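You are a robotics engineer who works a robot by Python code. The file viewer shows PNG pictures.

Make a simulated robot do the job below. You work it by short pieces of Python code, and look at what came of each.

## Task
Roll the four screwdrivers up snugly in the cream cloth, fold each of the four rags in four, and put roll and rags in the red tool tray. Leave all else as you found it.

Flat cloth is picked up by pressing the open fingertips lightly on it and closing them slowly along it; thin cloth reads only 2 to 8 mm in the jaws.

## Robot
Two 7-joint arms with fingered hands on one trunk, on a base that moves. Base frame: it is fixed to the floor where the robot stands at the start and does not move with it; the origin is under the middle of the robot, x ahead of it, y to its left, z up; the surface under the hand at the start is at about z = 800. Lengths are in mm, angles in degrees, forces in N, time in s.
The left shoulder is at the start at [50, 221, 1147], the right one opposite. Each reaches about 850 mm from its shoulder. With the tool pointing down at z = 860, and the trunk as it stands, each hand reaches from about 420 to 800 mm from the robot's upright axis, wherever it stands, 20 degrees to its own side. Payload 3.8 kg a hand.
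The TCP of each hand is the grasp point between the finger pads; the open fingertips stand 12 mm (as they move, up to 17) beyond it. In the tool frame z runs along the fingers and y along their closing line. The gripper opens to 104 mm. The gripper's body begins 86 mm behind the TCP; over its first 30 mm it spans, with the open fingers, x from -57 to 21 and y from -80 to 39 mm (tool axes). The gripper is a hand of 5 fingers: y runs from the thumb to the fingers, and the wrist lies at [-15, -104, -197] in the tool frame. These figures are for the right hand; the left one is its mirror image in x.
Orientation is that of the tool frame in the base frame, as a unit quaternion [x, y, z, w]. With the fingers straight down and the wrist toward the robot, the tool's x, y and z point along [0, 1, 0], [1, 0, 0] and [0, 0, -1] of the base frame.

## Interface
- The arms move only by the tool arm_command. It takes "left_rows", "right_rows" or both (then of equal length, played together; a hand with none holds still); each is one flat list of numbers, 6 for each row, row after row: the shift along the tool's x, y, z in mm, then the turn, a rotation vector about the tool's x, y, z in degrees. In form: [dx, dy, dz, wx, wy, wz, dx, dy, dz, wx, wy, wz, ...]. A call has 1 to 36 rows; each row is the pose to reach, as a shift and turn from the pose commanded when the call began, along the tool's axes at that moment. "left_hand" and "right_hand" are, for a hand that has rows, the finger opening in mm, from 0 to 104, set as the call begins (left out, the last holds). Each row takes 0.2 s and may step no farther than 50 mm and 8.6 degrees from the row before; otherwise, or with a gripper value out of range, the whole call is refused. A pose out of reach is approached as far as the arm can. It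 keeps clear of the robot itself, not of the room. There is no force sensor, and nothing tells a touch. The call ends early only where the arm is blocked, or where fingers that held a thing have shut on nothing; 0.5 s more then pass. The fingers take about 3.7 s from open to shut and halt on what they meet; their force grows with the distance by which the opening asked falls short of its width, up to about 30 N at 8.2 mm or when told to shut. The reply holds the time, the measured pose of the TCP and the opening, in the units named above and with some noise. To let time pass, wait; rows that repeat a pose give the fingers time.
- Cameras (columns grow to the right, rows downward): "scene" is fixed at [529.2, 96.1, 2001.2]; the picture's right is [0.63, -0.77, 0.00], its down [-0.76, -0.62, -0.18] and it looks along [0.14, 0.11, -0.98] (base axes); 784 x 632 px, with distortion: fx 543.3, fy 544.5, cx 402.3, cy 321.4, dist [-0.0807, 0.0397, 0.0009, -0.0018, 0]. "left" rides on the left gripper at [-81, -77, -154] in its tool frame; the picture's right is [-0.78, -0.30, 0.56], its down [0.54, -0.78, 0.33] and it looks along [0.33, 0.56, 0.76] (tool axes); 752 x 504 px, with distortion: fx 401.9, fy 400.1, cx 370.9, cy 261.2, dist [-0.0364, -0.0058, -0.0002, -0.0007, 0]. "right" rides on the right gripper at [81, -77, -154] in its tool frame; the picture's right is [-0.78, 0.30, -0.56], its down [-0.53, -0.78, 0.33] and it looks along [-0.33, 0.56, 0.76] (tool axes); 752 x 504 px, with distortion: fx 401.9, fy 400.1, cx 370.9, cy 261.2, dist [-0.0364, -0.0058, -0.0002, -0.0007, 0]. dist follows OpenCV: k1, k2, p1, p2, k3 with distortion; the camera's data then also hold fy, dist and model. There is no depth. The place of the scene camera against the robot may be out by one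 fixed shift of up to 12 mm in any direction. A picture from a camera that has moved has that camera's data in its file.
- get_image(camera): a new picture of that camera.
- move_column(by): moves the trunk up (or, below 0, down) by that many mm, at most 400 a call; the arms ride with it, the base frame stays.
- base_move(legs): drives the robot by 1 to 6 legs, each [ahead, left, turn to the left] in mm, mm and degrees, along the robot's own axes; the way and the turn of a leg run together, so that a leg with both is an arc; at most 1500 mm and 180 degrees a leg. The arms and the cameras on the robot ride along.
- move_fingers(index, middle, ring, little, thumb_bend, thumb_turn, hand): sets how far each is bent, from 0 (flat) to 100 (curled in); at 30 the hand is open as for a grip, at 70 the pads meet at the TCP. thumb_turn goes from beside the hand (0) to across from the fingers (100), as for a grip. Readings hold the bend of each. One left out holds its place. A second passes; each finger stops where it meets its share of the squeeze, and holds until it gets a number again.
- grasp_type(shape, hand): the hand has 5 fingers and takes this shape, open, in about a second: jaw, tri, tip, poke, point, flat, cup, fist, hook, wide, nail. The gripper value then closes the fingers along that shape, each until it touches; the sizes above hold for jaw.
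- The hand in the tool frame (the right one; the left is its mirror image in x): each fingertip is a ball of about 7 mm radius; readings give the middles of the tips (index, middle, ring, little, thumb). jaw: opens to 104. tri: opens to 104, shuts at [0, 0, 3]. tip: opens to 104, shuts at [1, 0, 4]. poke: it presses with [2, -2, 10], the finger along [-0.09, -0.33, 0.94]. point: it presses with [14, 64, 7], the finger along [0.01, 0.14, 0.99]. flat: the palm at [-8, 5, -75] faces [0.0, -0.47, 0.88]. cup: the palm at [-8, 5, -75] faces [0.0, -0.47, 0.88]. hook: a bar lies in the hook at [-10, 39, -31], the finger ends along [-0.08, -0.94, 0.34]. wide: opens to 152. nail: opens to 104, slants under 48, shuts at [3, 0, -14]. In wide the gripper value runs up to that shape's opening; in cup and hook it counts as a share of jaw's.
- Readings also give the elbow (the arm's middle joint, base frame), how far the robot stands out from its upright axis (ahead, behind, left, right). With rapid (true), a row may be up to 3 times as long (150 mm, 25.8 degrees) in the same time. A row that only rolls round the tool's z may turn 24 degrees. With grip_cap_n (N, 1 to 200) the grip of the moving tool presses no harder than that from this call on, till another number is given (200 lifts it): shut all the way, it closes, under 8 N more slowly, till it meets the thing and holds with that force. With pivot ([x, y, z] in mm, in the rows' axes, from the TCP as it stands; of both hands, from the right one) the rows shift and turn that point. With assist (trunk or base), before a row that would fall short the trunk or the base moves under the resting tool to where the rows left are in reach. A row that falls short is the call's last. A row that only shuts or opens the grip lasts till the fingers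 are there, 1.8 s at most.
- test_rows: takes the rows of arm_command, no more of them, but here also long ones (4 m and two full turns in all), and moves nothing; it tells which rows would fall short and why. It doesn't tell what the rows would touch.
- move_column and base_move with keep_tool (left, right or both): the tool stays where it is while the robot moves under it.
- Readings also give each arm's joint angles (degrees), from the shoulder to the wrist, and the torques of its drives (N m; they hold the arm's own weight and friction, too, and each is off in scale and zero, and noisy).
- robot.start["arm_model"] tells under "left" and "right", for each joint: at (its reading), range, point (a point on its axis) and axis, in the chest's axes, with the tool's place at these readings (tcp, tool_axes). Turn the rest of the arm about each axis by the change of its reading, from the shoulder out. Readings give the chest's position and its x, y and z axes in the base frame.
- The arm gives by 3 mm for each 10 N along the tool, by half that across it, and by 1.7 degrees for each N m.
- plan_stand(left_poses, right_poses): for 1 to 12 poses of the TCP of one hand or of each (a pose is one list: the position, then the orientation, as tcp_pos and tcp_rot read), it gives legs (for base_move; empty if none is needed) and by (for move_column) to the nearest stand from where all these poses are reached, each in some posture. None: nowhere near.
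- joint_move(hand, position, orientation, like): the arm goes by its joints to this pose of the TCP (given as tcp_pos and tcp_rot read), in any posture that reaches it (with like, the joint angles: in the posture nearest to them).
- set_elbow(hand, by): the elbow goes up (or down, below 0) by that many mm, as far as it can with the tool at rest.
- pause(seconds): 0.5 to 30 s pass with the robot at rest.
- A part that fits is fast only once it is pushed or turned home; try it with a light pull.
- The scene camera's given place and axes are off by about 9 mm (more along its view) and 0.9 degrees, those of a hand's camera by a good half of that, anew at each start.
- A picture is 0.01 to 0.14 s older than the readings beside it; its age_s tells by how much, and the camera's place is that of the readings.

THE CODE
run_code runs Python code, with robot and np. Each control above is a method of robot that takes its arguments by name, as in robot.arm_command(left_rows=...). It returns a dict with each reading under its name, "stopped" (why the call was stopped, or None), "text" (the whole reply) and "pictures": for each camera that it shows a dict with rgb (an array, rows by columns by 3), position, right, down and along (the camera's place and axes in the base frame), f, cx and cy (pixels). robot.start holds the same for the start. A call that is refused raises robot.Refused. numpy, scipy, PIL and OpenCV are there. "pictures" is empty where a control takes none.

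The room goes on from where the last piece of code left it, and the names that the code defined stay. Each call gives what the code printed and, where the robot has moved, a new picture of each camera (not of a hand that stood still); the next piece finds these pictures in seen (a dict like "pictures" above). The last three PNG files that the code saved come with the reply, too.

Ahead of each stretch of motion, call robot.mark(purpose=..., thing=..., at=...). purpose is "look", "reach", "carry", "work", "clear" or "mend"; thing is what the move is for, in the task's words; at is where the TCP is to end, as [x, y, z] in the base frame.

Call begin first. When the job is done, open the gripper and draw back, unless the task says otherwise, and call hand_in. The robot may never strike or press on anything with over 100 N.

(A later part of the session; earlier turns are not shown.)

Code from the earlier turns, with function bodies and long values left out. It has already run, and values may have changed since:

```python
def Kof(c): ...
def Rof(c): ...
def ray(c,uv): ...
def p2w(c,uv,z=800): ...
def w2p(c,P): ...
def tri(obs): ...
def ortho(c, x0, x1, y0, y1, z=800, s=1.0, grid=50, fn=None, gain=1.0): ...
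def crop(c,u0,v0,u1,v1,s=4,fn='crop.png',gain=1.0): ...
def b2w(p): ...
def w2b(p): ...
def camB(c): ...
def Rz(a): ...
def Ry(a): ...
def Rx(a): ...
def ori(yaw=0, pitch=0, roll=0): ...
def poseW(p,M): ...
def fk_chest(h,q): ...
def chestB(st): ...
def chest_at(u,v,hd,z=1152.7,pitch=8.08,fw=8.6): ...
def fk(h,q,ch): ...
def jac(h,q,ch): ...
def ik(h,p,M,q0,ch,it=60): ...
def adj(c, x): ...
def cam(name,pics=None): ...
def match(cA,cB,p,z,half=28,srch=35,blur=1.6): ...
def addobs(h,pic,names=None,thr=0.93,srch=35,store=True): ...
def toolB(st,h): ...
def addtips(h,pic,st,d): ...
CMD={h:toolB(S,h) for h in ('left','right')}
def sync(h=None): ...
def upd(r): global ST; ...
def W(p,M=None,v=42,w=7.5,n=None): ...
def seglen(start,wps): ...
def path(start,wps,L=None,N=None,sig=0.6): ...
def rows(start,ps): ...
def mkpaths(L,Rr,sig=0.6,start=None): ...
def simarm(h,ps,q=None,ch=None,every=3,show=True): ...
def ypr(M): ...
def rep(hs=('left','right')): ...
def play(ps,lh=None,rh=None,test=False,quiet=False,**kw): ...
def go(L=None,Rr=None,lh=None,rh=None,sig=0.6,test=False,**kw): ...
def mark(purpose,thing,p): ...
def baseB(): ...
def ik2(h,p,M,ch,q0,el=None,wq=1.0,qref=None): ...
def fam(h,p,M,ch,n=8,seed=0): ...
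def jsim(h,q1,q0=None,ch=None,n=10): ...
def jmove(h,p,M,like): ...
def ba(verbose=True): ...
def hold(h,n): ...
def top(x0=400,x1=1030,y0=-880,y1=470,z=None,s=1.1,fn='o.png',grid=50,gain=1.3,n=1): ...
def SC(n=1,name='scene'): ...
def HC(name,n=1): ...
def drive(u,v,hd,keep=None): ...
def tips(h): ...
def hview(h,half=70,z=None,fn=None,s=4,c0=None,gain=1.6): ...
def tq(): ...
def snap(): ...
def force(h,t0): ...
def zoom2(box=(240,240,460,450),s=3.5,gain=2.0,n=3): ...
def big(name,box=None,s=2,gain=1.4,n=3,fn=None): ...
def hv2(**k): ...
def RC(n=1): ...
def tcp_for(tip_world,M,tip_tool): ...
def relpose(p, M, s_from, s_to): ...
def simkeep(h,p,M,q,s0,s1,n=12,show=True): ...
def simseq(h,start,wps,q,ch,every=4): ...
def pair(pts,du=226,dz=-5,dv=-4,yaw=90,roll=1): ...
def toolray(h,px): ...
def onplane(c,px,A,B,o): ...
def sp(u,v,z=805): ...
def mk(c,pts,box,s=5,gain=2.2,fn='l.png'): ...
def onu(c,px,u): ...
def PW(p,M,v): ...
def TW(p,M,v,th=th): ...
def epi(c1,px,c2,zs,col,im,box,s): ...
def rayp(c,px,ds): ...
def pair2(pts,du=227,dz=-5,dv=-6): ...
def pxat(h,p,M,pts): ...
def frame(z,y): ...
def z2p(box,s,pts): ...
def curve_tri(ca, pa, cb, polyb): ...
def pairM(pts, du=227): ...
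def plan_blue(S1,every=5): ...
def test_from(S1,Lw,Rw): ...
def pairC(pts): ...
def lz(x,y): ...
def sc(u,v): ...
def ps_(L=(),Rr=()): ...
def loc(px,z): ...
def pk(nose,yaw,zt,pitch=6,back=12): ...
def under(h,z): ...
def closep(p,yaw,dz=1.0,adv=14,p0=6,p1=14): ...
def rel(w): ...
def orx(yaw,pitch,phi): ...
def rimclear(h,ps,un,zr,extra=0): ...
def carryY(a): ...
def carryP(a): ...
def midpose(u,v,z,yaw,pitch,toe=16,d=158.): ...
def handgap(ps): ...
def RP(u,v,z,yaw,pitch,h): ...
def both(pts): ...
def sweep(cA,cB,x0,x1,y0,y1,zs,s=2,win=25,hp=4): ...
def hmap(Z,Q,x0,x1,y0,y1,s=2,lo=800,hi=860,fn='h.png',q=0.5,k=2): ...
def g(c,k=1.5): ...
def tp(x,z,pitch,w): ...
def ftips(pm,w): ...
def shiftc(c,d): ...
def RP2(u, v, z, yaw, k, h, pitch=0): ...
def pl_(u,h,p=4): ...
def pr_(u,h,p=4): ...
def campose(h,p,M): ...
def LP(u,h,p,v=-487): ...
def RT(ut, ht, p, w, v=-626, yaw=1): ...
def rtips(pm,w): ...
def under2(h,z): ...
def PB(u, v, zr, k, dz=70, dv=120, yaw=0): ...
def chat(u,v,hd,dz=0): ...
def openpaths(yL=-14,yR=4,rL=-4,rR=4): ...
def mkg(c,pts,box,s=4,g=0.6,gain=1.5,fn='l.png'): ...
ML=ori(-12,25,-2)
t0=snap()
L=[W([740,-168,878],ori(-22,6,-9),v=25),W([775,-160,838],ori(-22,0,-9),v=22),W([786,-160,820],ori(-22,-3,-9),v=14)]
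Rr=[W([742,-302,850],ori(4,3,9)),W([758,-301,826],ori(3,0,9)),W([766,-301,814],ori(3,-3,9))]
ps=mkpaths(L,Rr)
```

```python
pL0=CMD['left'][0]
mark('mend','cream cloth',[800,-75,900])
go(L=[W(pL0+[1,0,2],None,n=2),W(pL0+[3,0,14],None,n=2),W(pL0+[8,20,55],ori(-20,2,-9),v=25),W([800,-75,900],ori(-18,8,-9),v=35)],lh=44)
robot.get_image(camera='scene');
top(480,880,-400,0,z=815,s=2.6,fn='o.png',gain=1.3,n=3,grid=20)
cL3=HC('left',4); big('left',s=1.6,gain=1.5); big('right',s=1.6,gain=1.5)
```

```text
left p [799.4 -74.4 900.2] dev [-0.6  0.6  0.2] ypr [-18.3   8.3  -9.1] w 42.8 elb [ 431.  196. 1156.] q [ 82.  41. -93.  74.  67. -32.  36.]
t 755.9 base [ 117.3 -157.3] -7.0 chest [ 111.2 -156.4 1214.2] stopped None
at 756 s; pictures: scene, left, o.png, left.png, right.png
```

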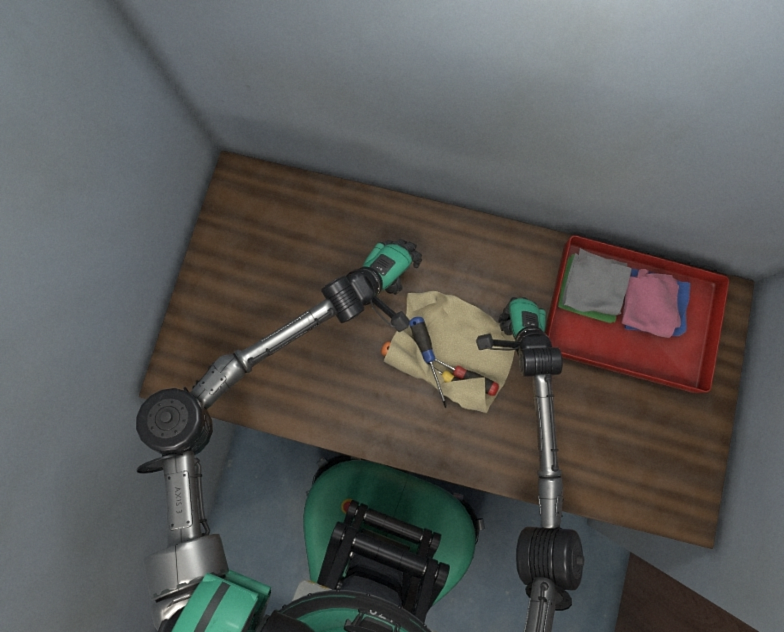

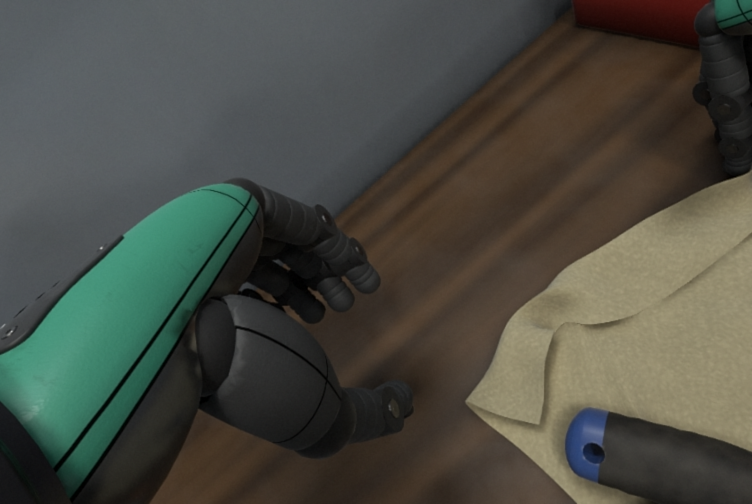

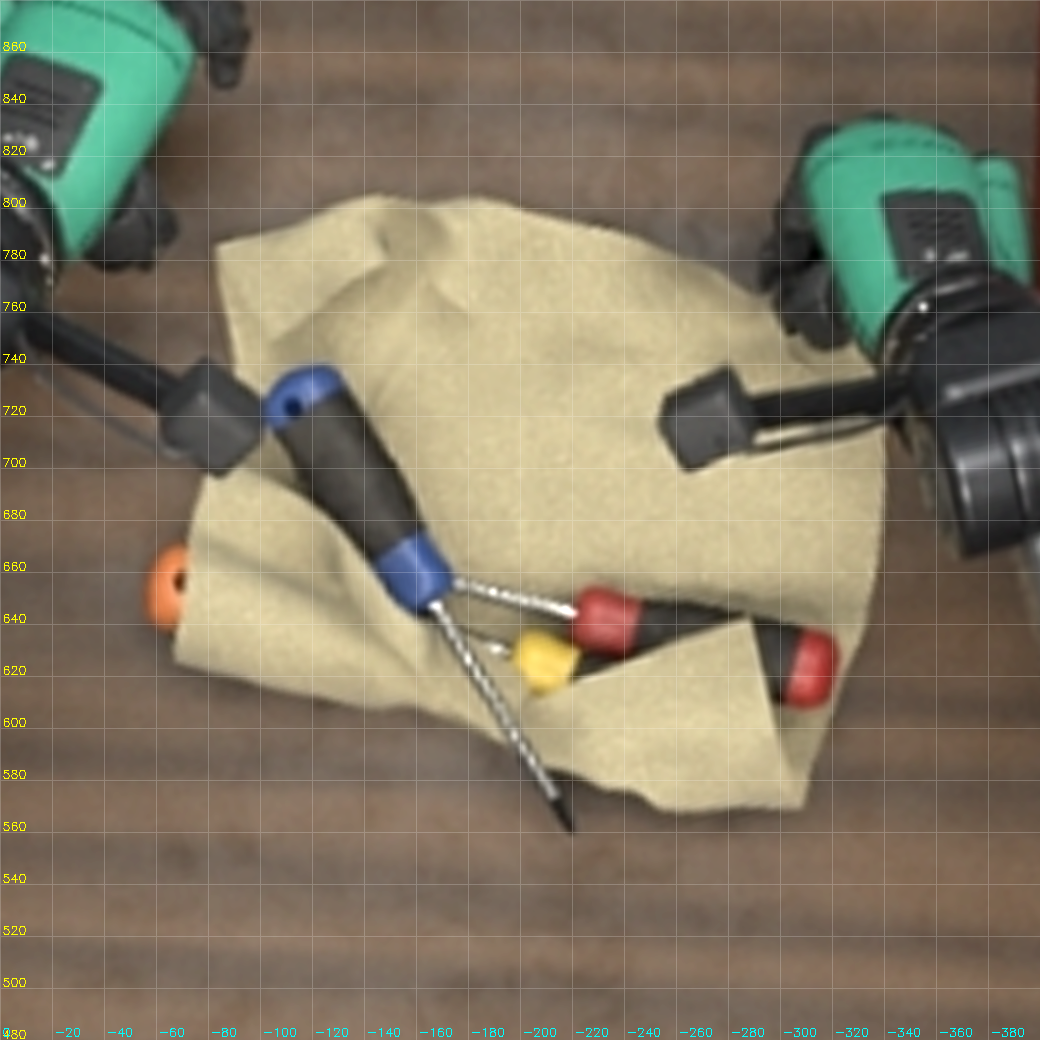

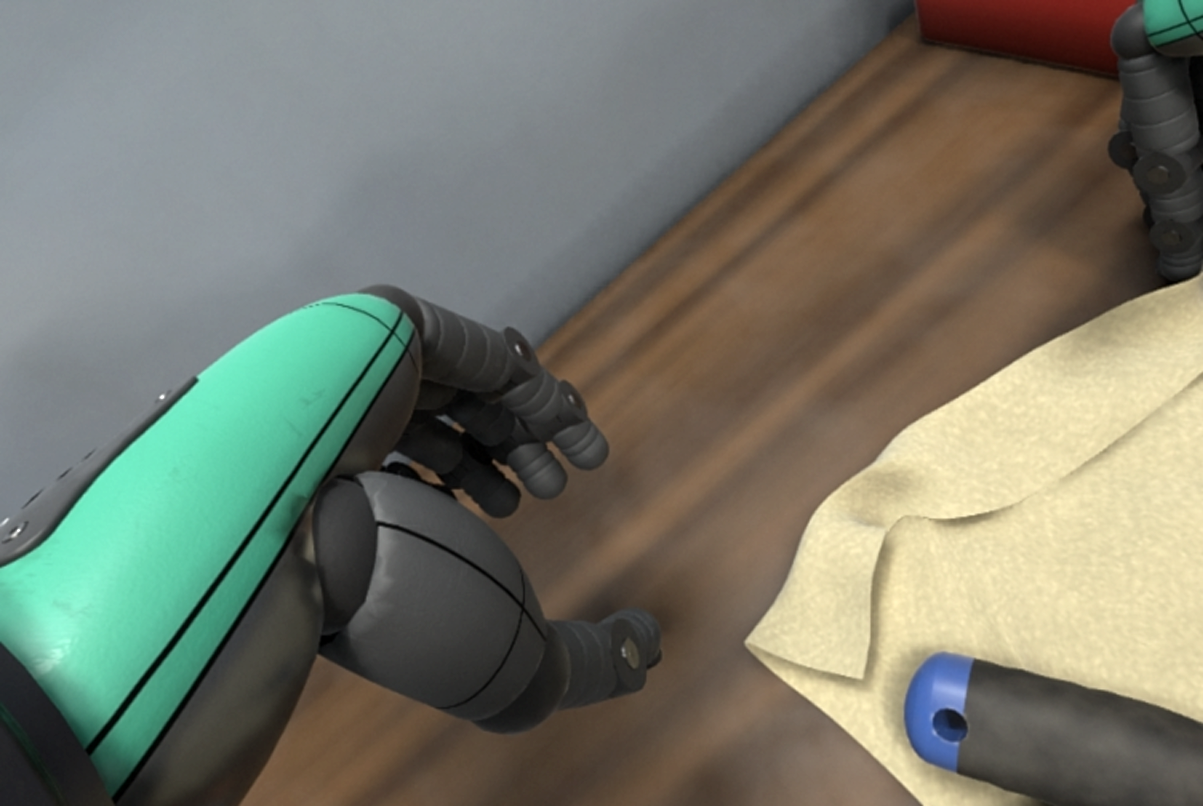

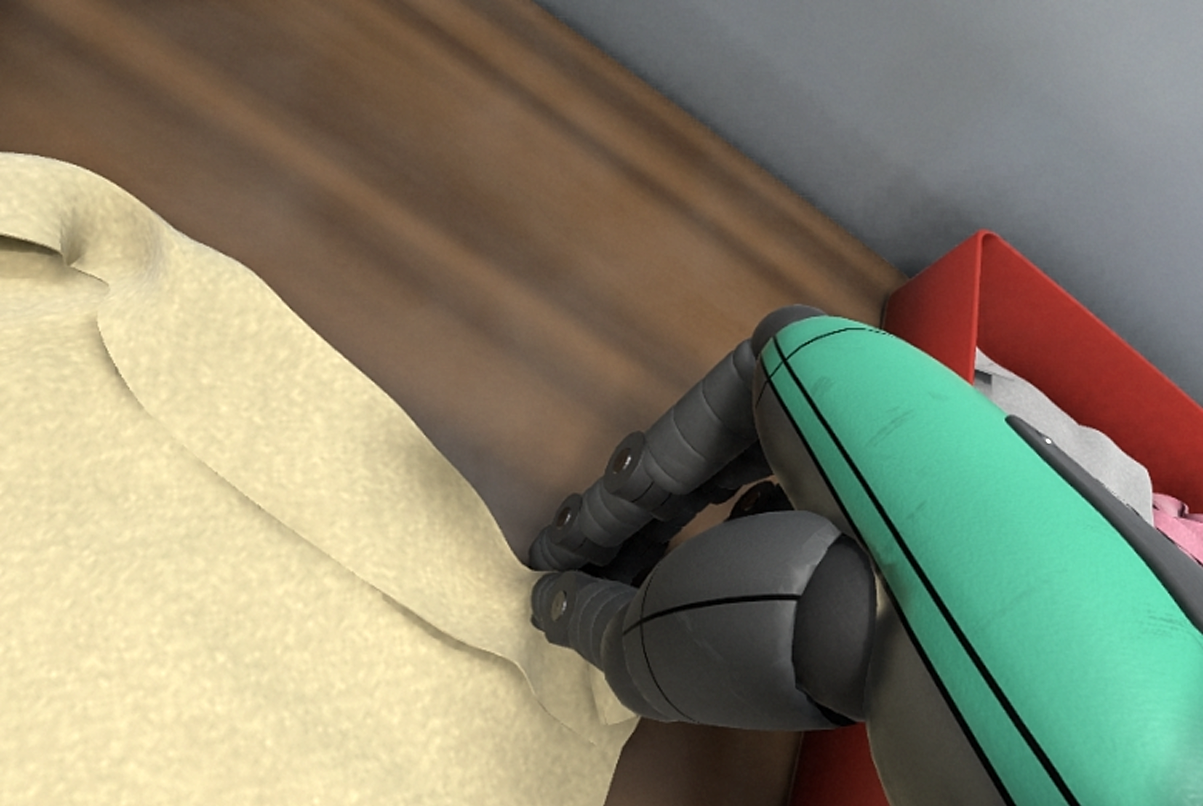

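```python
pR0=CMD['right'][0]
MB=ori(-58,4,0)
L=[W([790,-80,900],ori(-22,8,-8),n=3),W([770,-88,898],ori(-30,7,-6),n=2),W([715,-115,890],ori(-48,5,-2)),W([682,-138,872],MB)]
Rr=[W(pR0+[2,0,4],None,n=3),W(pR0+[2,0,30],ori(3,0,9),n=2),W([700,-310,890],ori(2,6,7)),W([620,-320,890],ori(0,12,4))]
ps=mkpaths(L,Rr); print(handgap(ps)); simarm('left',ps['left'],every=20)
mark('mend','blue screwdriver',[682,-138,872])
play(ps,lh=52,rh=50)
robot.get_image(camera='scene');
top(480,880,-400,0,z=815,s=2.4,fn='o.png',gain=1.3,n=3,grid=20)
cL4=HC('left',4); cR4=HC('right',4); big('left',s=1.6,gain=1.5); big('right',s=1.6,gain=1.5)
```

```text
[126. 125. 125. 125. 123. 121. 118. 116. 114. 115. 118.]
left 0 [798.2 -75.9 900. ] q [ 82.  41. -93.  74.  67. -33.  36.] err 0.0 0.0 elb [ 431.  196. 1156.] wr [ 689.    9. 1076.]
left 10 [ 682. -138.  872.] q [ 81.  43. -96.  88.  85. -34.  -7.] err 0.1 0.0 elb [ 423.  208. 1153.] wr [ 632.  -30. 1062.]
left p [ 681.7 -137.8  872. ] dev [-0.3  0.2  0. ] ypr [-58.    4.1   0. ] w 50.0 elb [ 423.  208. 1152.] q [ 80.  43. -95.  88.  85. -34.  -7.]
right p [ 620.2 -319.6  890.2] dev [0.2 0.4 0.2] ypr [ 0.  12.3  3.8] w 50.5 elb [ 215. -531.  977.] q [ 24.  32. -36. 115.  11. -67.  40.]
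t 758.6 base [ 117.2 -157.3] -7.0 chest [ 111.  -156.8 1215.2] stopped None
at 759 s; pictures: scene, right, left, o.png, left.png, right.png
```

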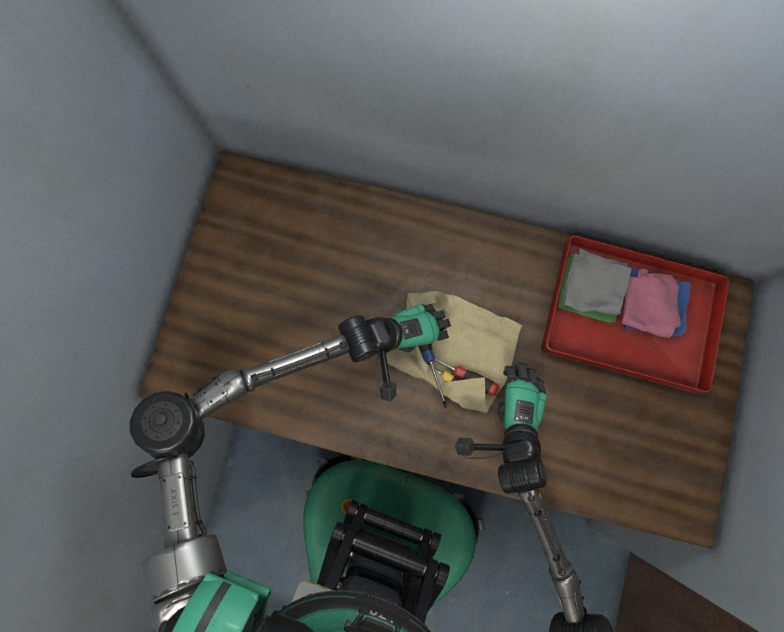

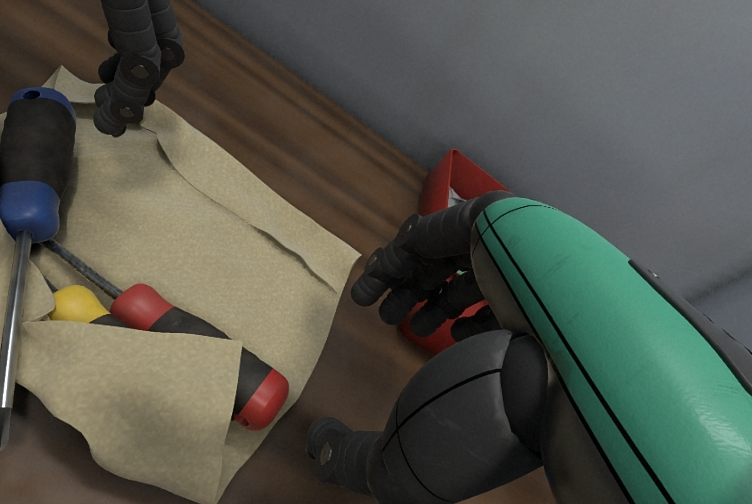

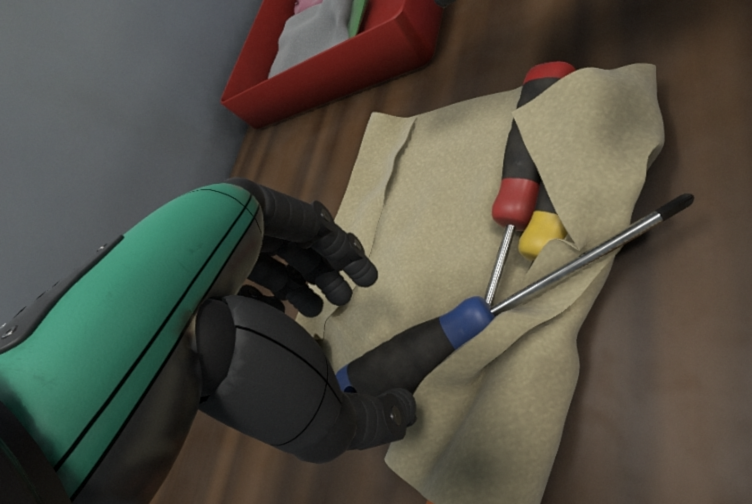

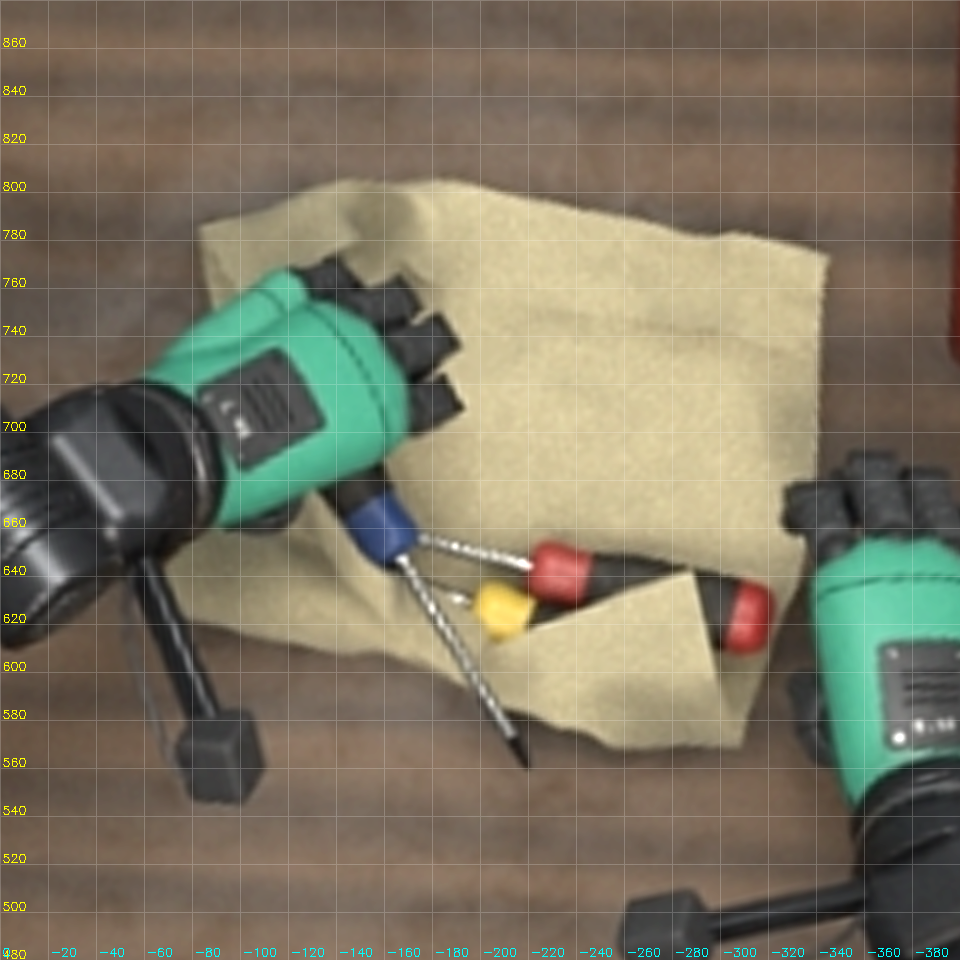

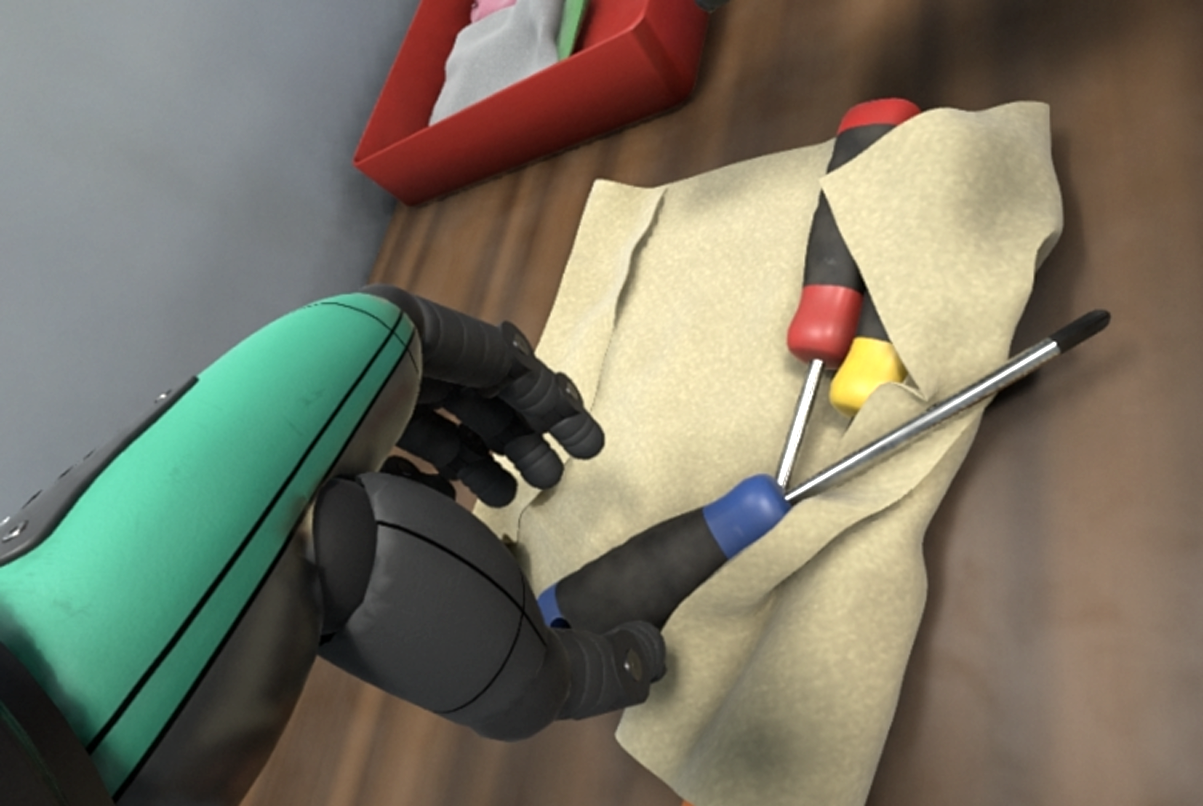

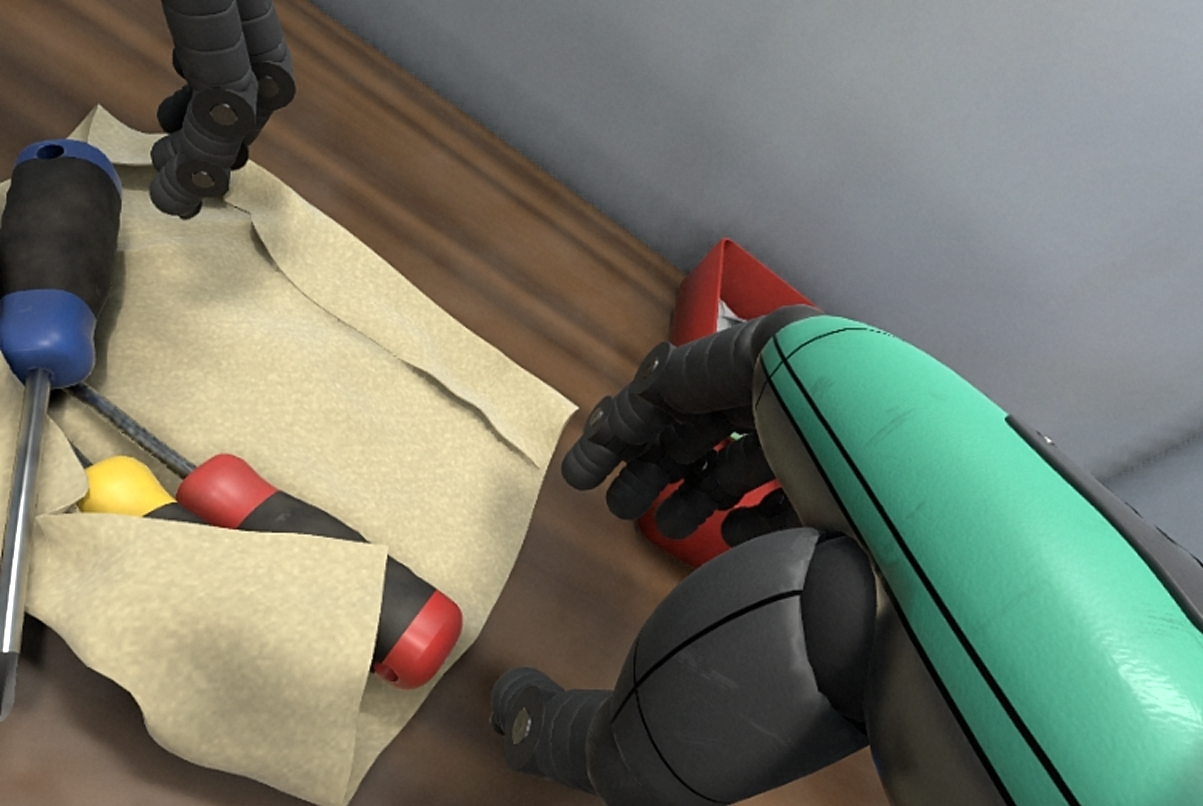

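```python
cS=cam('scene',{'scene':SC(4)}); cSl=shiftc(cS,[-3,3,0]); cRs=shiftc(cR4,[1,1,5])
print('root',tri([(cL4,(492,311)),(cSl,w2p(cS,[648,-167,815]))]),tri([(cL4,(492,311)),(cRs,(24,234))]))
print('tip',tri([(cL4,(692,199)),(cSl,w2p(cS,[560,-220,815]))]))
print('butt c',tri([(cL3,(596,443)),(cRs,(40,113))]))
print('flap corner R',tri([(cL4,(513,112)),(cRs,(241,341))]))
print('flap corner L',p2w(cL4,(385,460),812),p2w(cL4,(385,460),825))
mkg(cL4,[],(320,200,640,504),s=3.5,gain=1.1,fn='l.png');
```

```text
root (array([ 643.8, -163.5,  827.1]), [array([ 0.4, -0.3]), array([-0.1, -0.1])]) (array([ 641.1, -162.5,  826.7]), [array([5.8, 1.9]), array([ 5.3, -4.1])])
tip (array([ 557.8, -216.6,  823.6]), [array([3.1, 0.1]), array([ 0.2, -0.5])])
butt c (array([ 717.8, -114.4,  823. ]), [array([0.7, 9.2]), array([ 8.1, -0. ])])
flap corner R (array([ 635.8, -278. ,  838.4]), [array([2.9, 0.7]), array([ 2.2, -2.5])])
flap corner L [702.2 -80.6 812. ] [693.8 -82.3 825. ]
at 759 s; pictures: l.png
```

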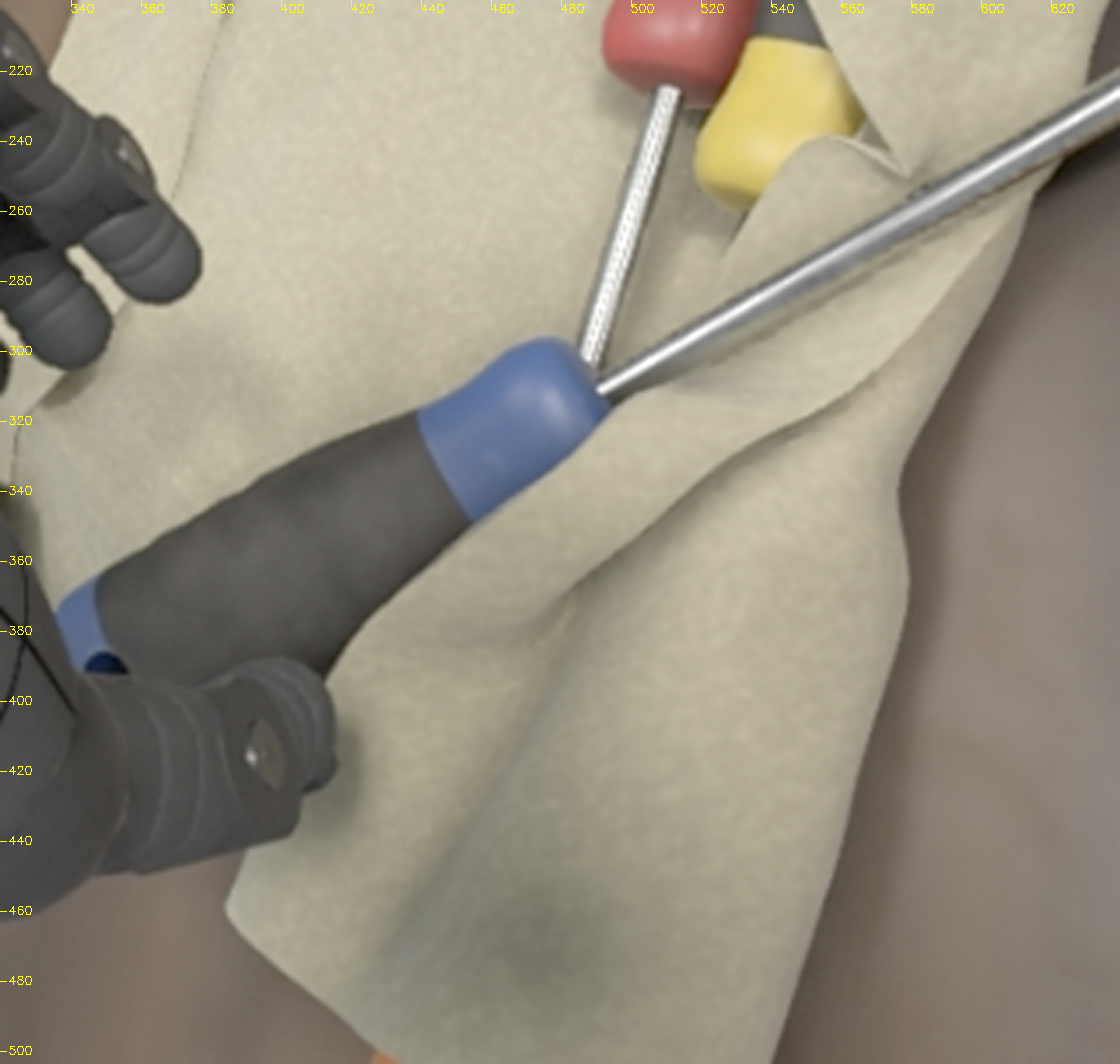

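```python
MB=ori(-58,2,0)
t0=snap()
go(L=[W([691.5,-136,852],MB,v=14),W([691.5,-136,826],MB,v=10)],lh=40)
print(force('left',t0))
cL5=HC('left',3); mkg(cL5,[],(260,200,620,504),s=2.5,gain=1.1,fn='l.png');
```

```text
left p [ 691.7 -135.9  825.9] dev [ 0.2  0.1 -0.1] ypr [-57.9   2.2  -0.1] w 41.0 elb [ 428.  188. 1131.] q [ 76.  39. -95.  80.  86. -32. -13.]
t 760.1 base [ 117.3 -157.3] -7.0 chest [ 111.2 -156.9 1215.1] stopped None
[-0.9  0.9  1.6]
at 760 s; pictures: scene, left, l.png
```

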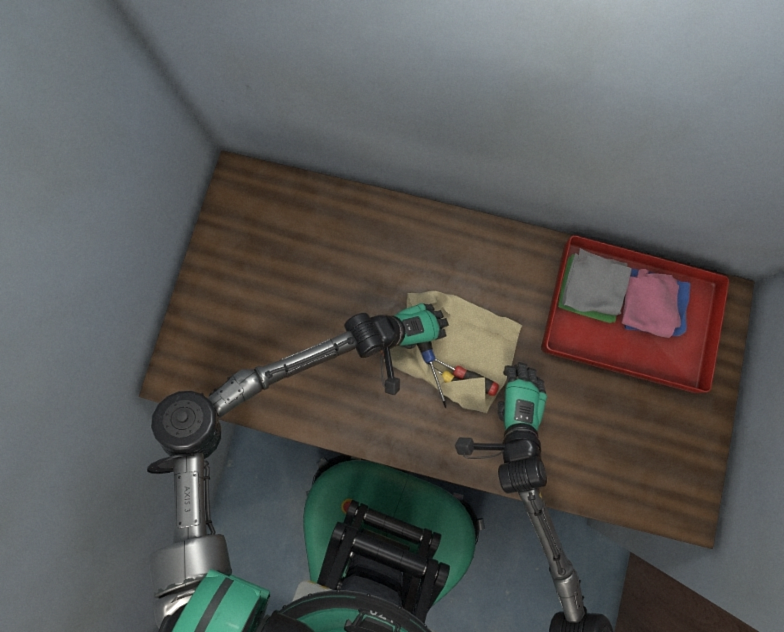

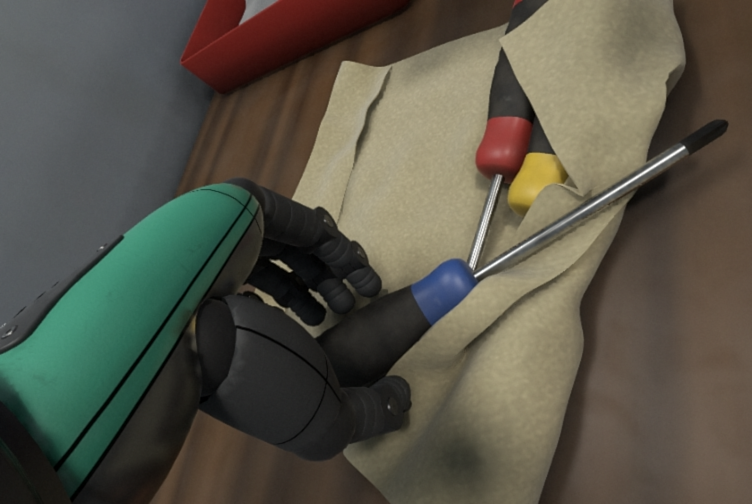

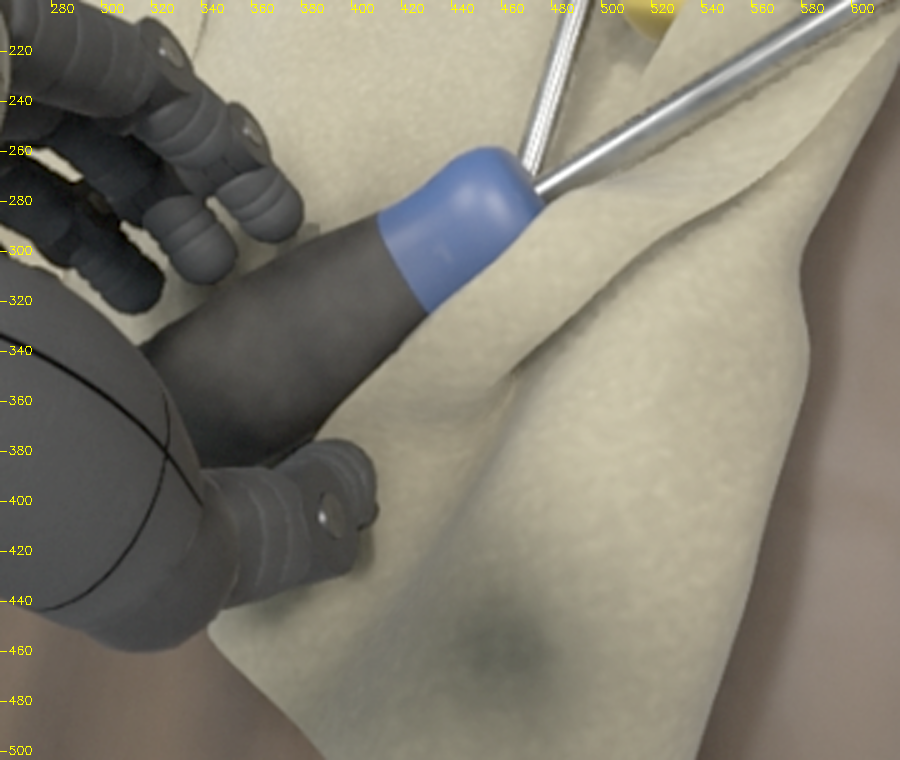

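```python
go(L=[W([691.5,-136,822],MB,n=1),W([691.5,-136,822],MB,n=2)],lh=0,grip_cap_n=14)
mark('mend','blue screwdriver',[730,-190,822])
go(L=[W([694,-139,836],MB,v=12),W([697,-143,856],MB,v=16)])
cL5=HC('left',3); mkg(cL5,[],(260,100,752,504),s=2.2,gain=1.1,fn='l.png');
```

```text
left p [ 692.1 -136.   822.2] dev [ 0.6 -0.   0.2] ypr [-57.9   2.2  -0.1] w 29.8 elb [ 427.  187. 1129.] q [ 75.  38. -95.  79.  87. -32. -13.]
t 761.4 base [ 117.3 -157.2] -7.0 chest [ 111.  -156.8 1215.2] stopped None
left p [ 697.5 -142.8  855.6] dev [ 0.5  0.2 -0.4] ypr [-57.9   2.2  -0. ] w 27.5 elb [ 432.  188. 1145.] q [ 79.  39. -95.  81.  87. -35. -11.]
t 762.7 base [ 117.3 -157.3] -7.0 chest [ 111.3 -156.9 1214.9] stopped None
at 763 s; pictures: scene, left, l.png
```

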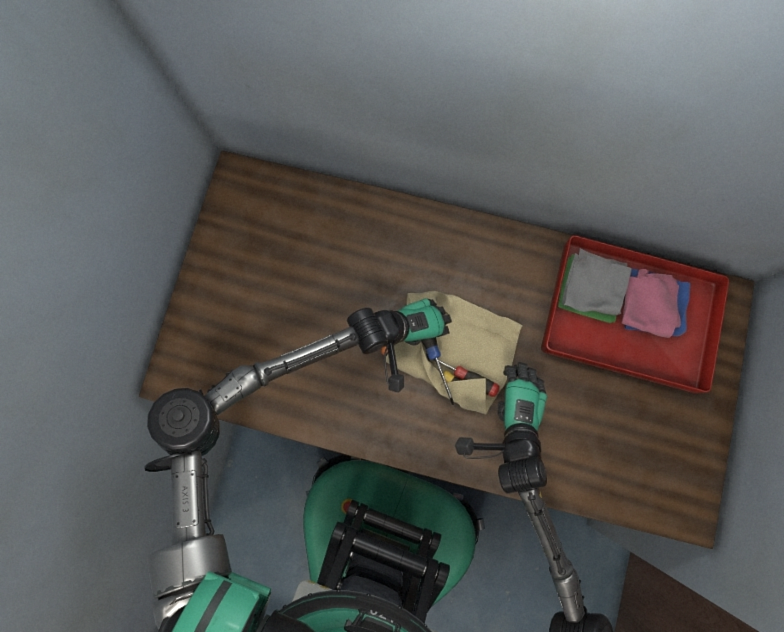

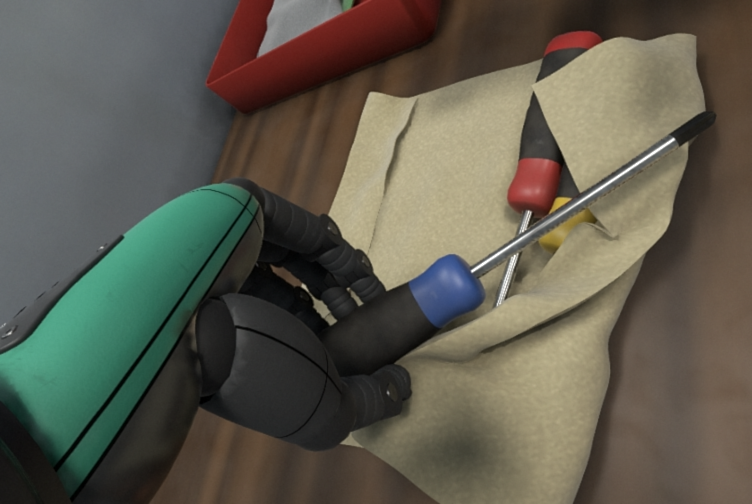

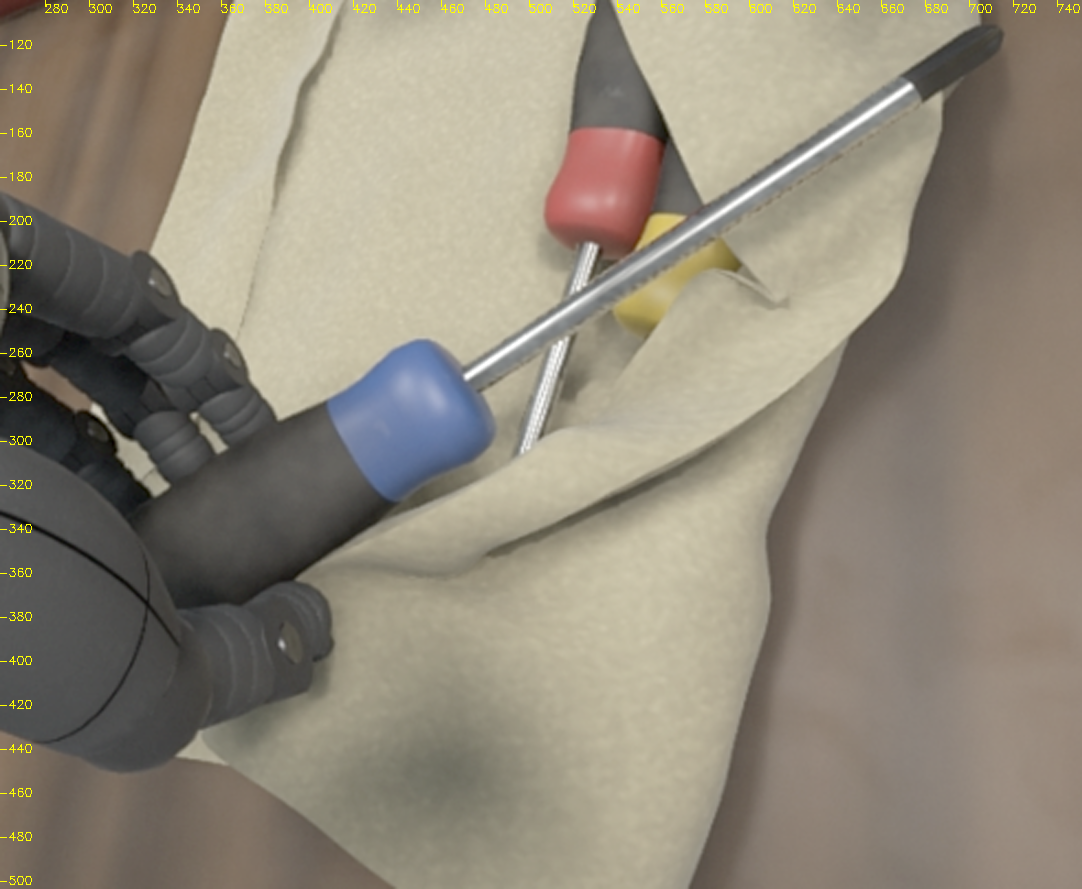

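```python
top(540,840,-360,-20,z=825,s=3,fn='o.png',gain=1.3,n=3,grid=20)
cR5=HC('right',4); mkg(cR5,[],(0,0,400,504),s=2.2,gain=1.2,fn='r.png');
```

```text
at 763 s; pictures: o.png, r.png
```

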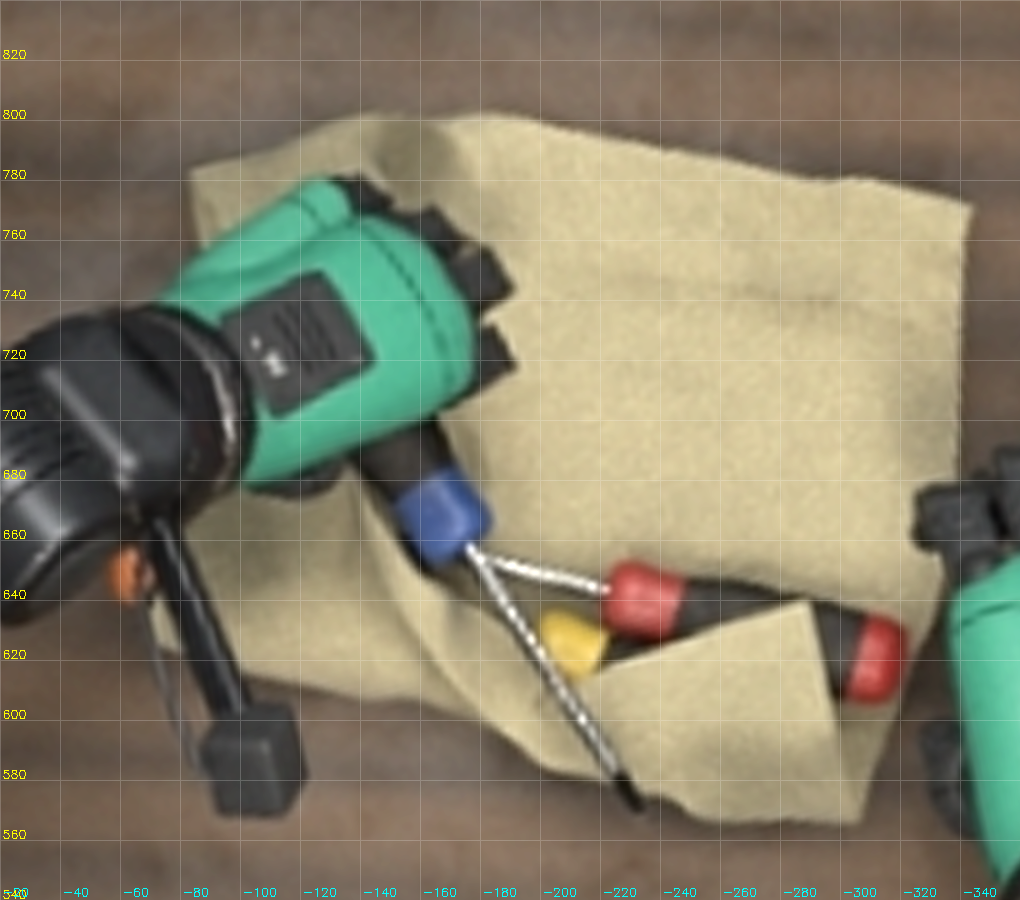

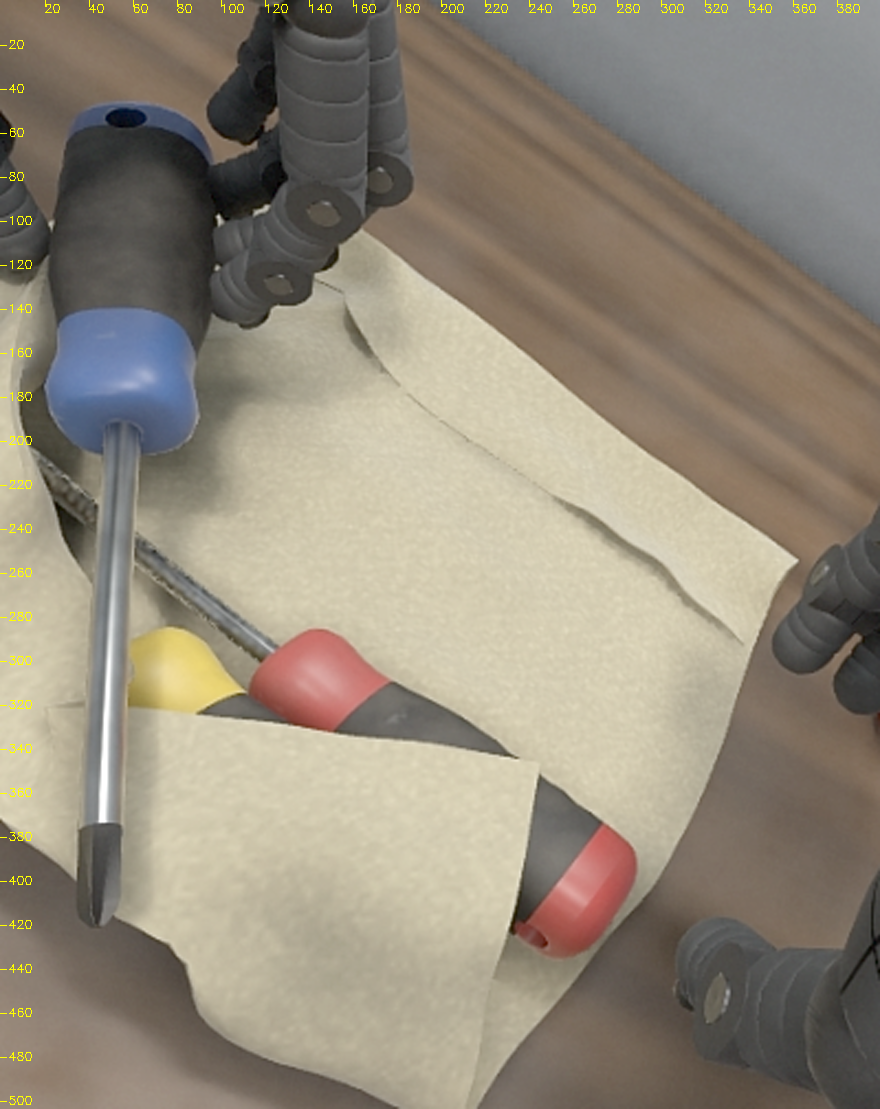

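```python
MB2=ori(-11,2,0)
L=[W([698,-139,860],ori(-45,2,0)),W([698,-135,856],ori(-20,2,0)),W([698,-134,840],MB2,v=14),W([698,-134,818],MB2,v=10)]
ps=mkpaths(L,None); print(handgap(ps))
mark('mend','blue screwdriver',[698,-134,818])
play(ps)
t0=snap()
cL5=HC('left',3); mkg(cL5,[],(260,60,752,504),s=2.2,gain=1.1,fn='l.png');
```

```text
[111.  99.  88.  77.  69.  65.  65.  68.  72.  75.]
left p [ 698.5 -134.3  819.6] dev [ 0.5 -0.3  1.6] ypr [-11.1   2.   -0.3] w 27.0 elb [ 431.  171. 1116.] q [ 73.  35. -94.  89.  34. -54.  71.]
t 765.0 base [ 117.3 -157.2] -7.0 chest [ 110.8 -156.9 1215.1] stopped None
at 765 s; pictures: scene, left, l.png
```

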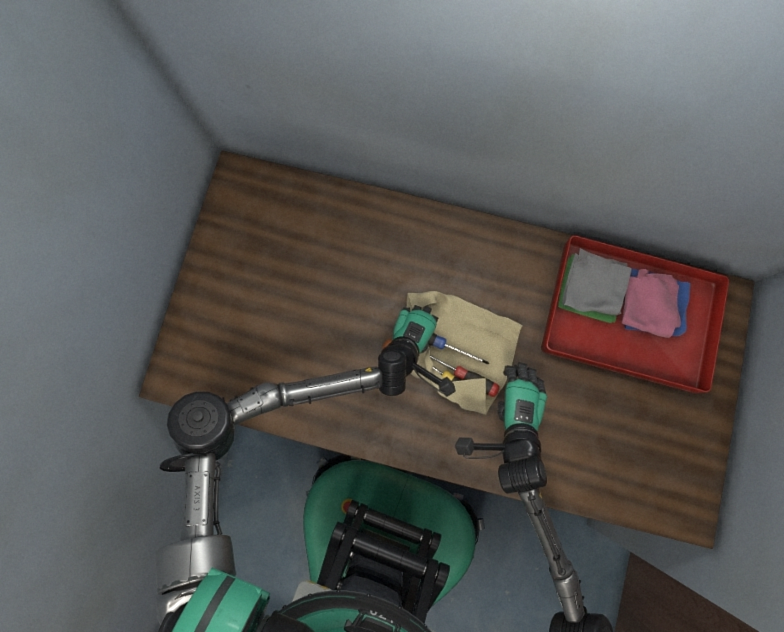

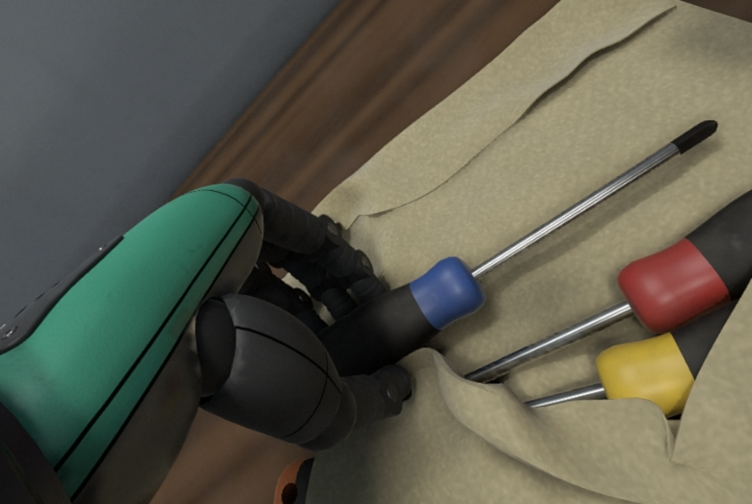

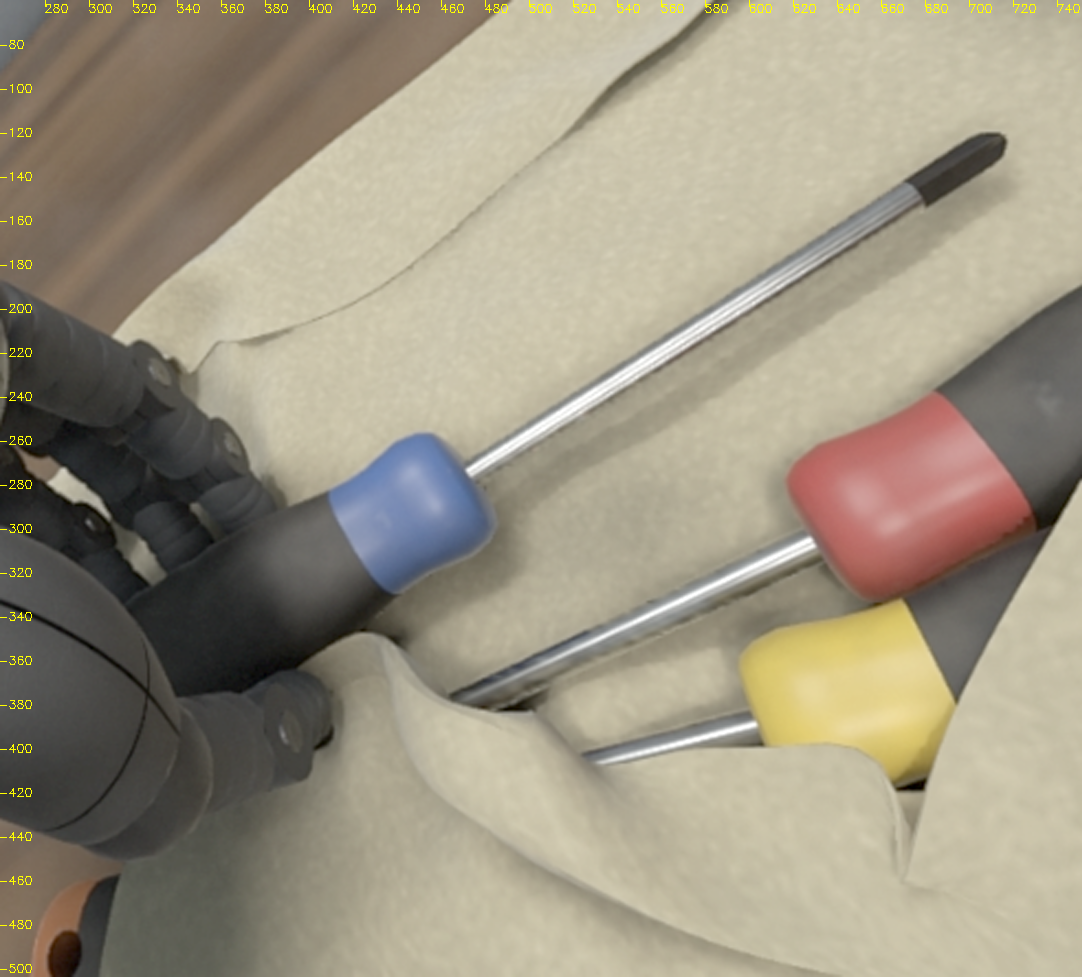

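```python
p=CMD['left'][0]
go(L=[W(p+[0,0,1],None,n=1),W(p+[0,0,2],None,n=1)],lh=42)
mark('mend','cream cloth',[690,-50,885])
go(L=[W(p+[0,0,40],None,v=18),W([690,-50,885],ori(-11,4,-5),v=32)])
robot.get_image(camera='scene');
top(520,840,-360,-20,z=822,s=3.2,fn='o.png',gain=1.3,n=3,grid=20)
cL6=HC('left',4); mkg(cL6,[],(330,140,752,504),s=2.8,gain=1.1,fn='l.png');
```

```text
left p [ 698.3 -133.4  820. ] dev [0.3 0.6 0. ] ypr [-11.2   2.   -0.3] w 41.8 elb [ 430.  172. 1117.] q [ 73.  35. -94.  89.  34. -54.  71.]
t 766.5 base [ 117.3 -157.2] -7.0 chest [ 111.1 -156.8 1215. ] stopped None
left p [689.9 -49.1 885. ] dev [-0.1  0.9  0. ] ypr [-11.    4.1  -4.8] w 41.8 elb [ 386.  256. 1156.] q [ 78.  55. -93. 104.  41. -49.  65.]
t 768.1 base [ 117.3 -157.3] -7.0 chest [ 111.  -156.6 1215. ] stopped None
at 768 s; pictures: scene, left, o.png, l.png
```

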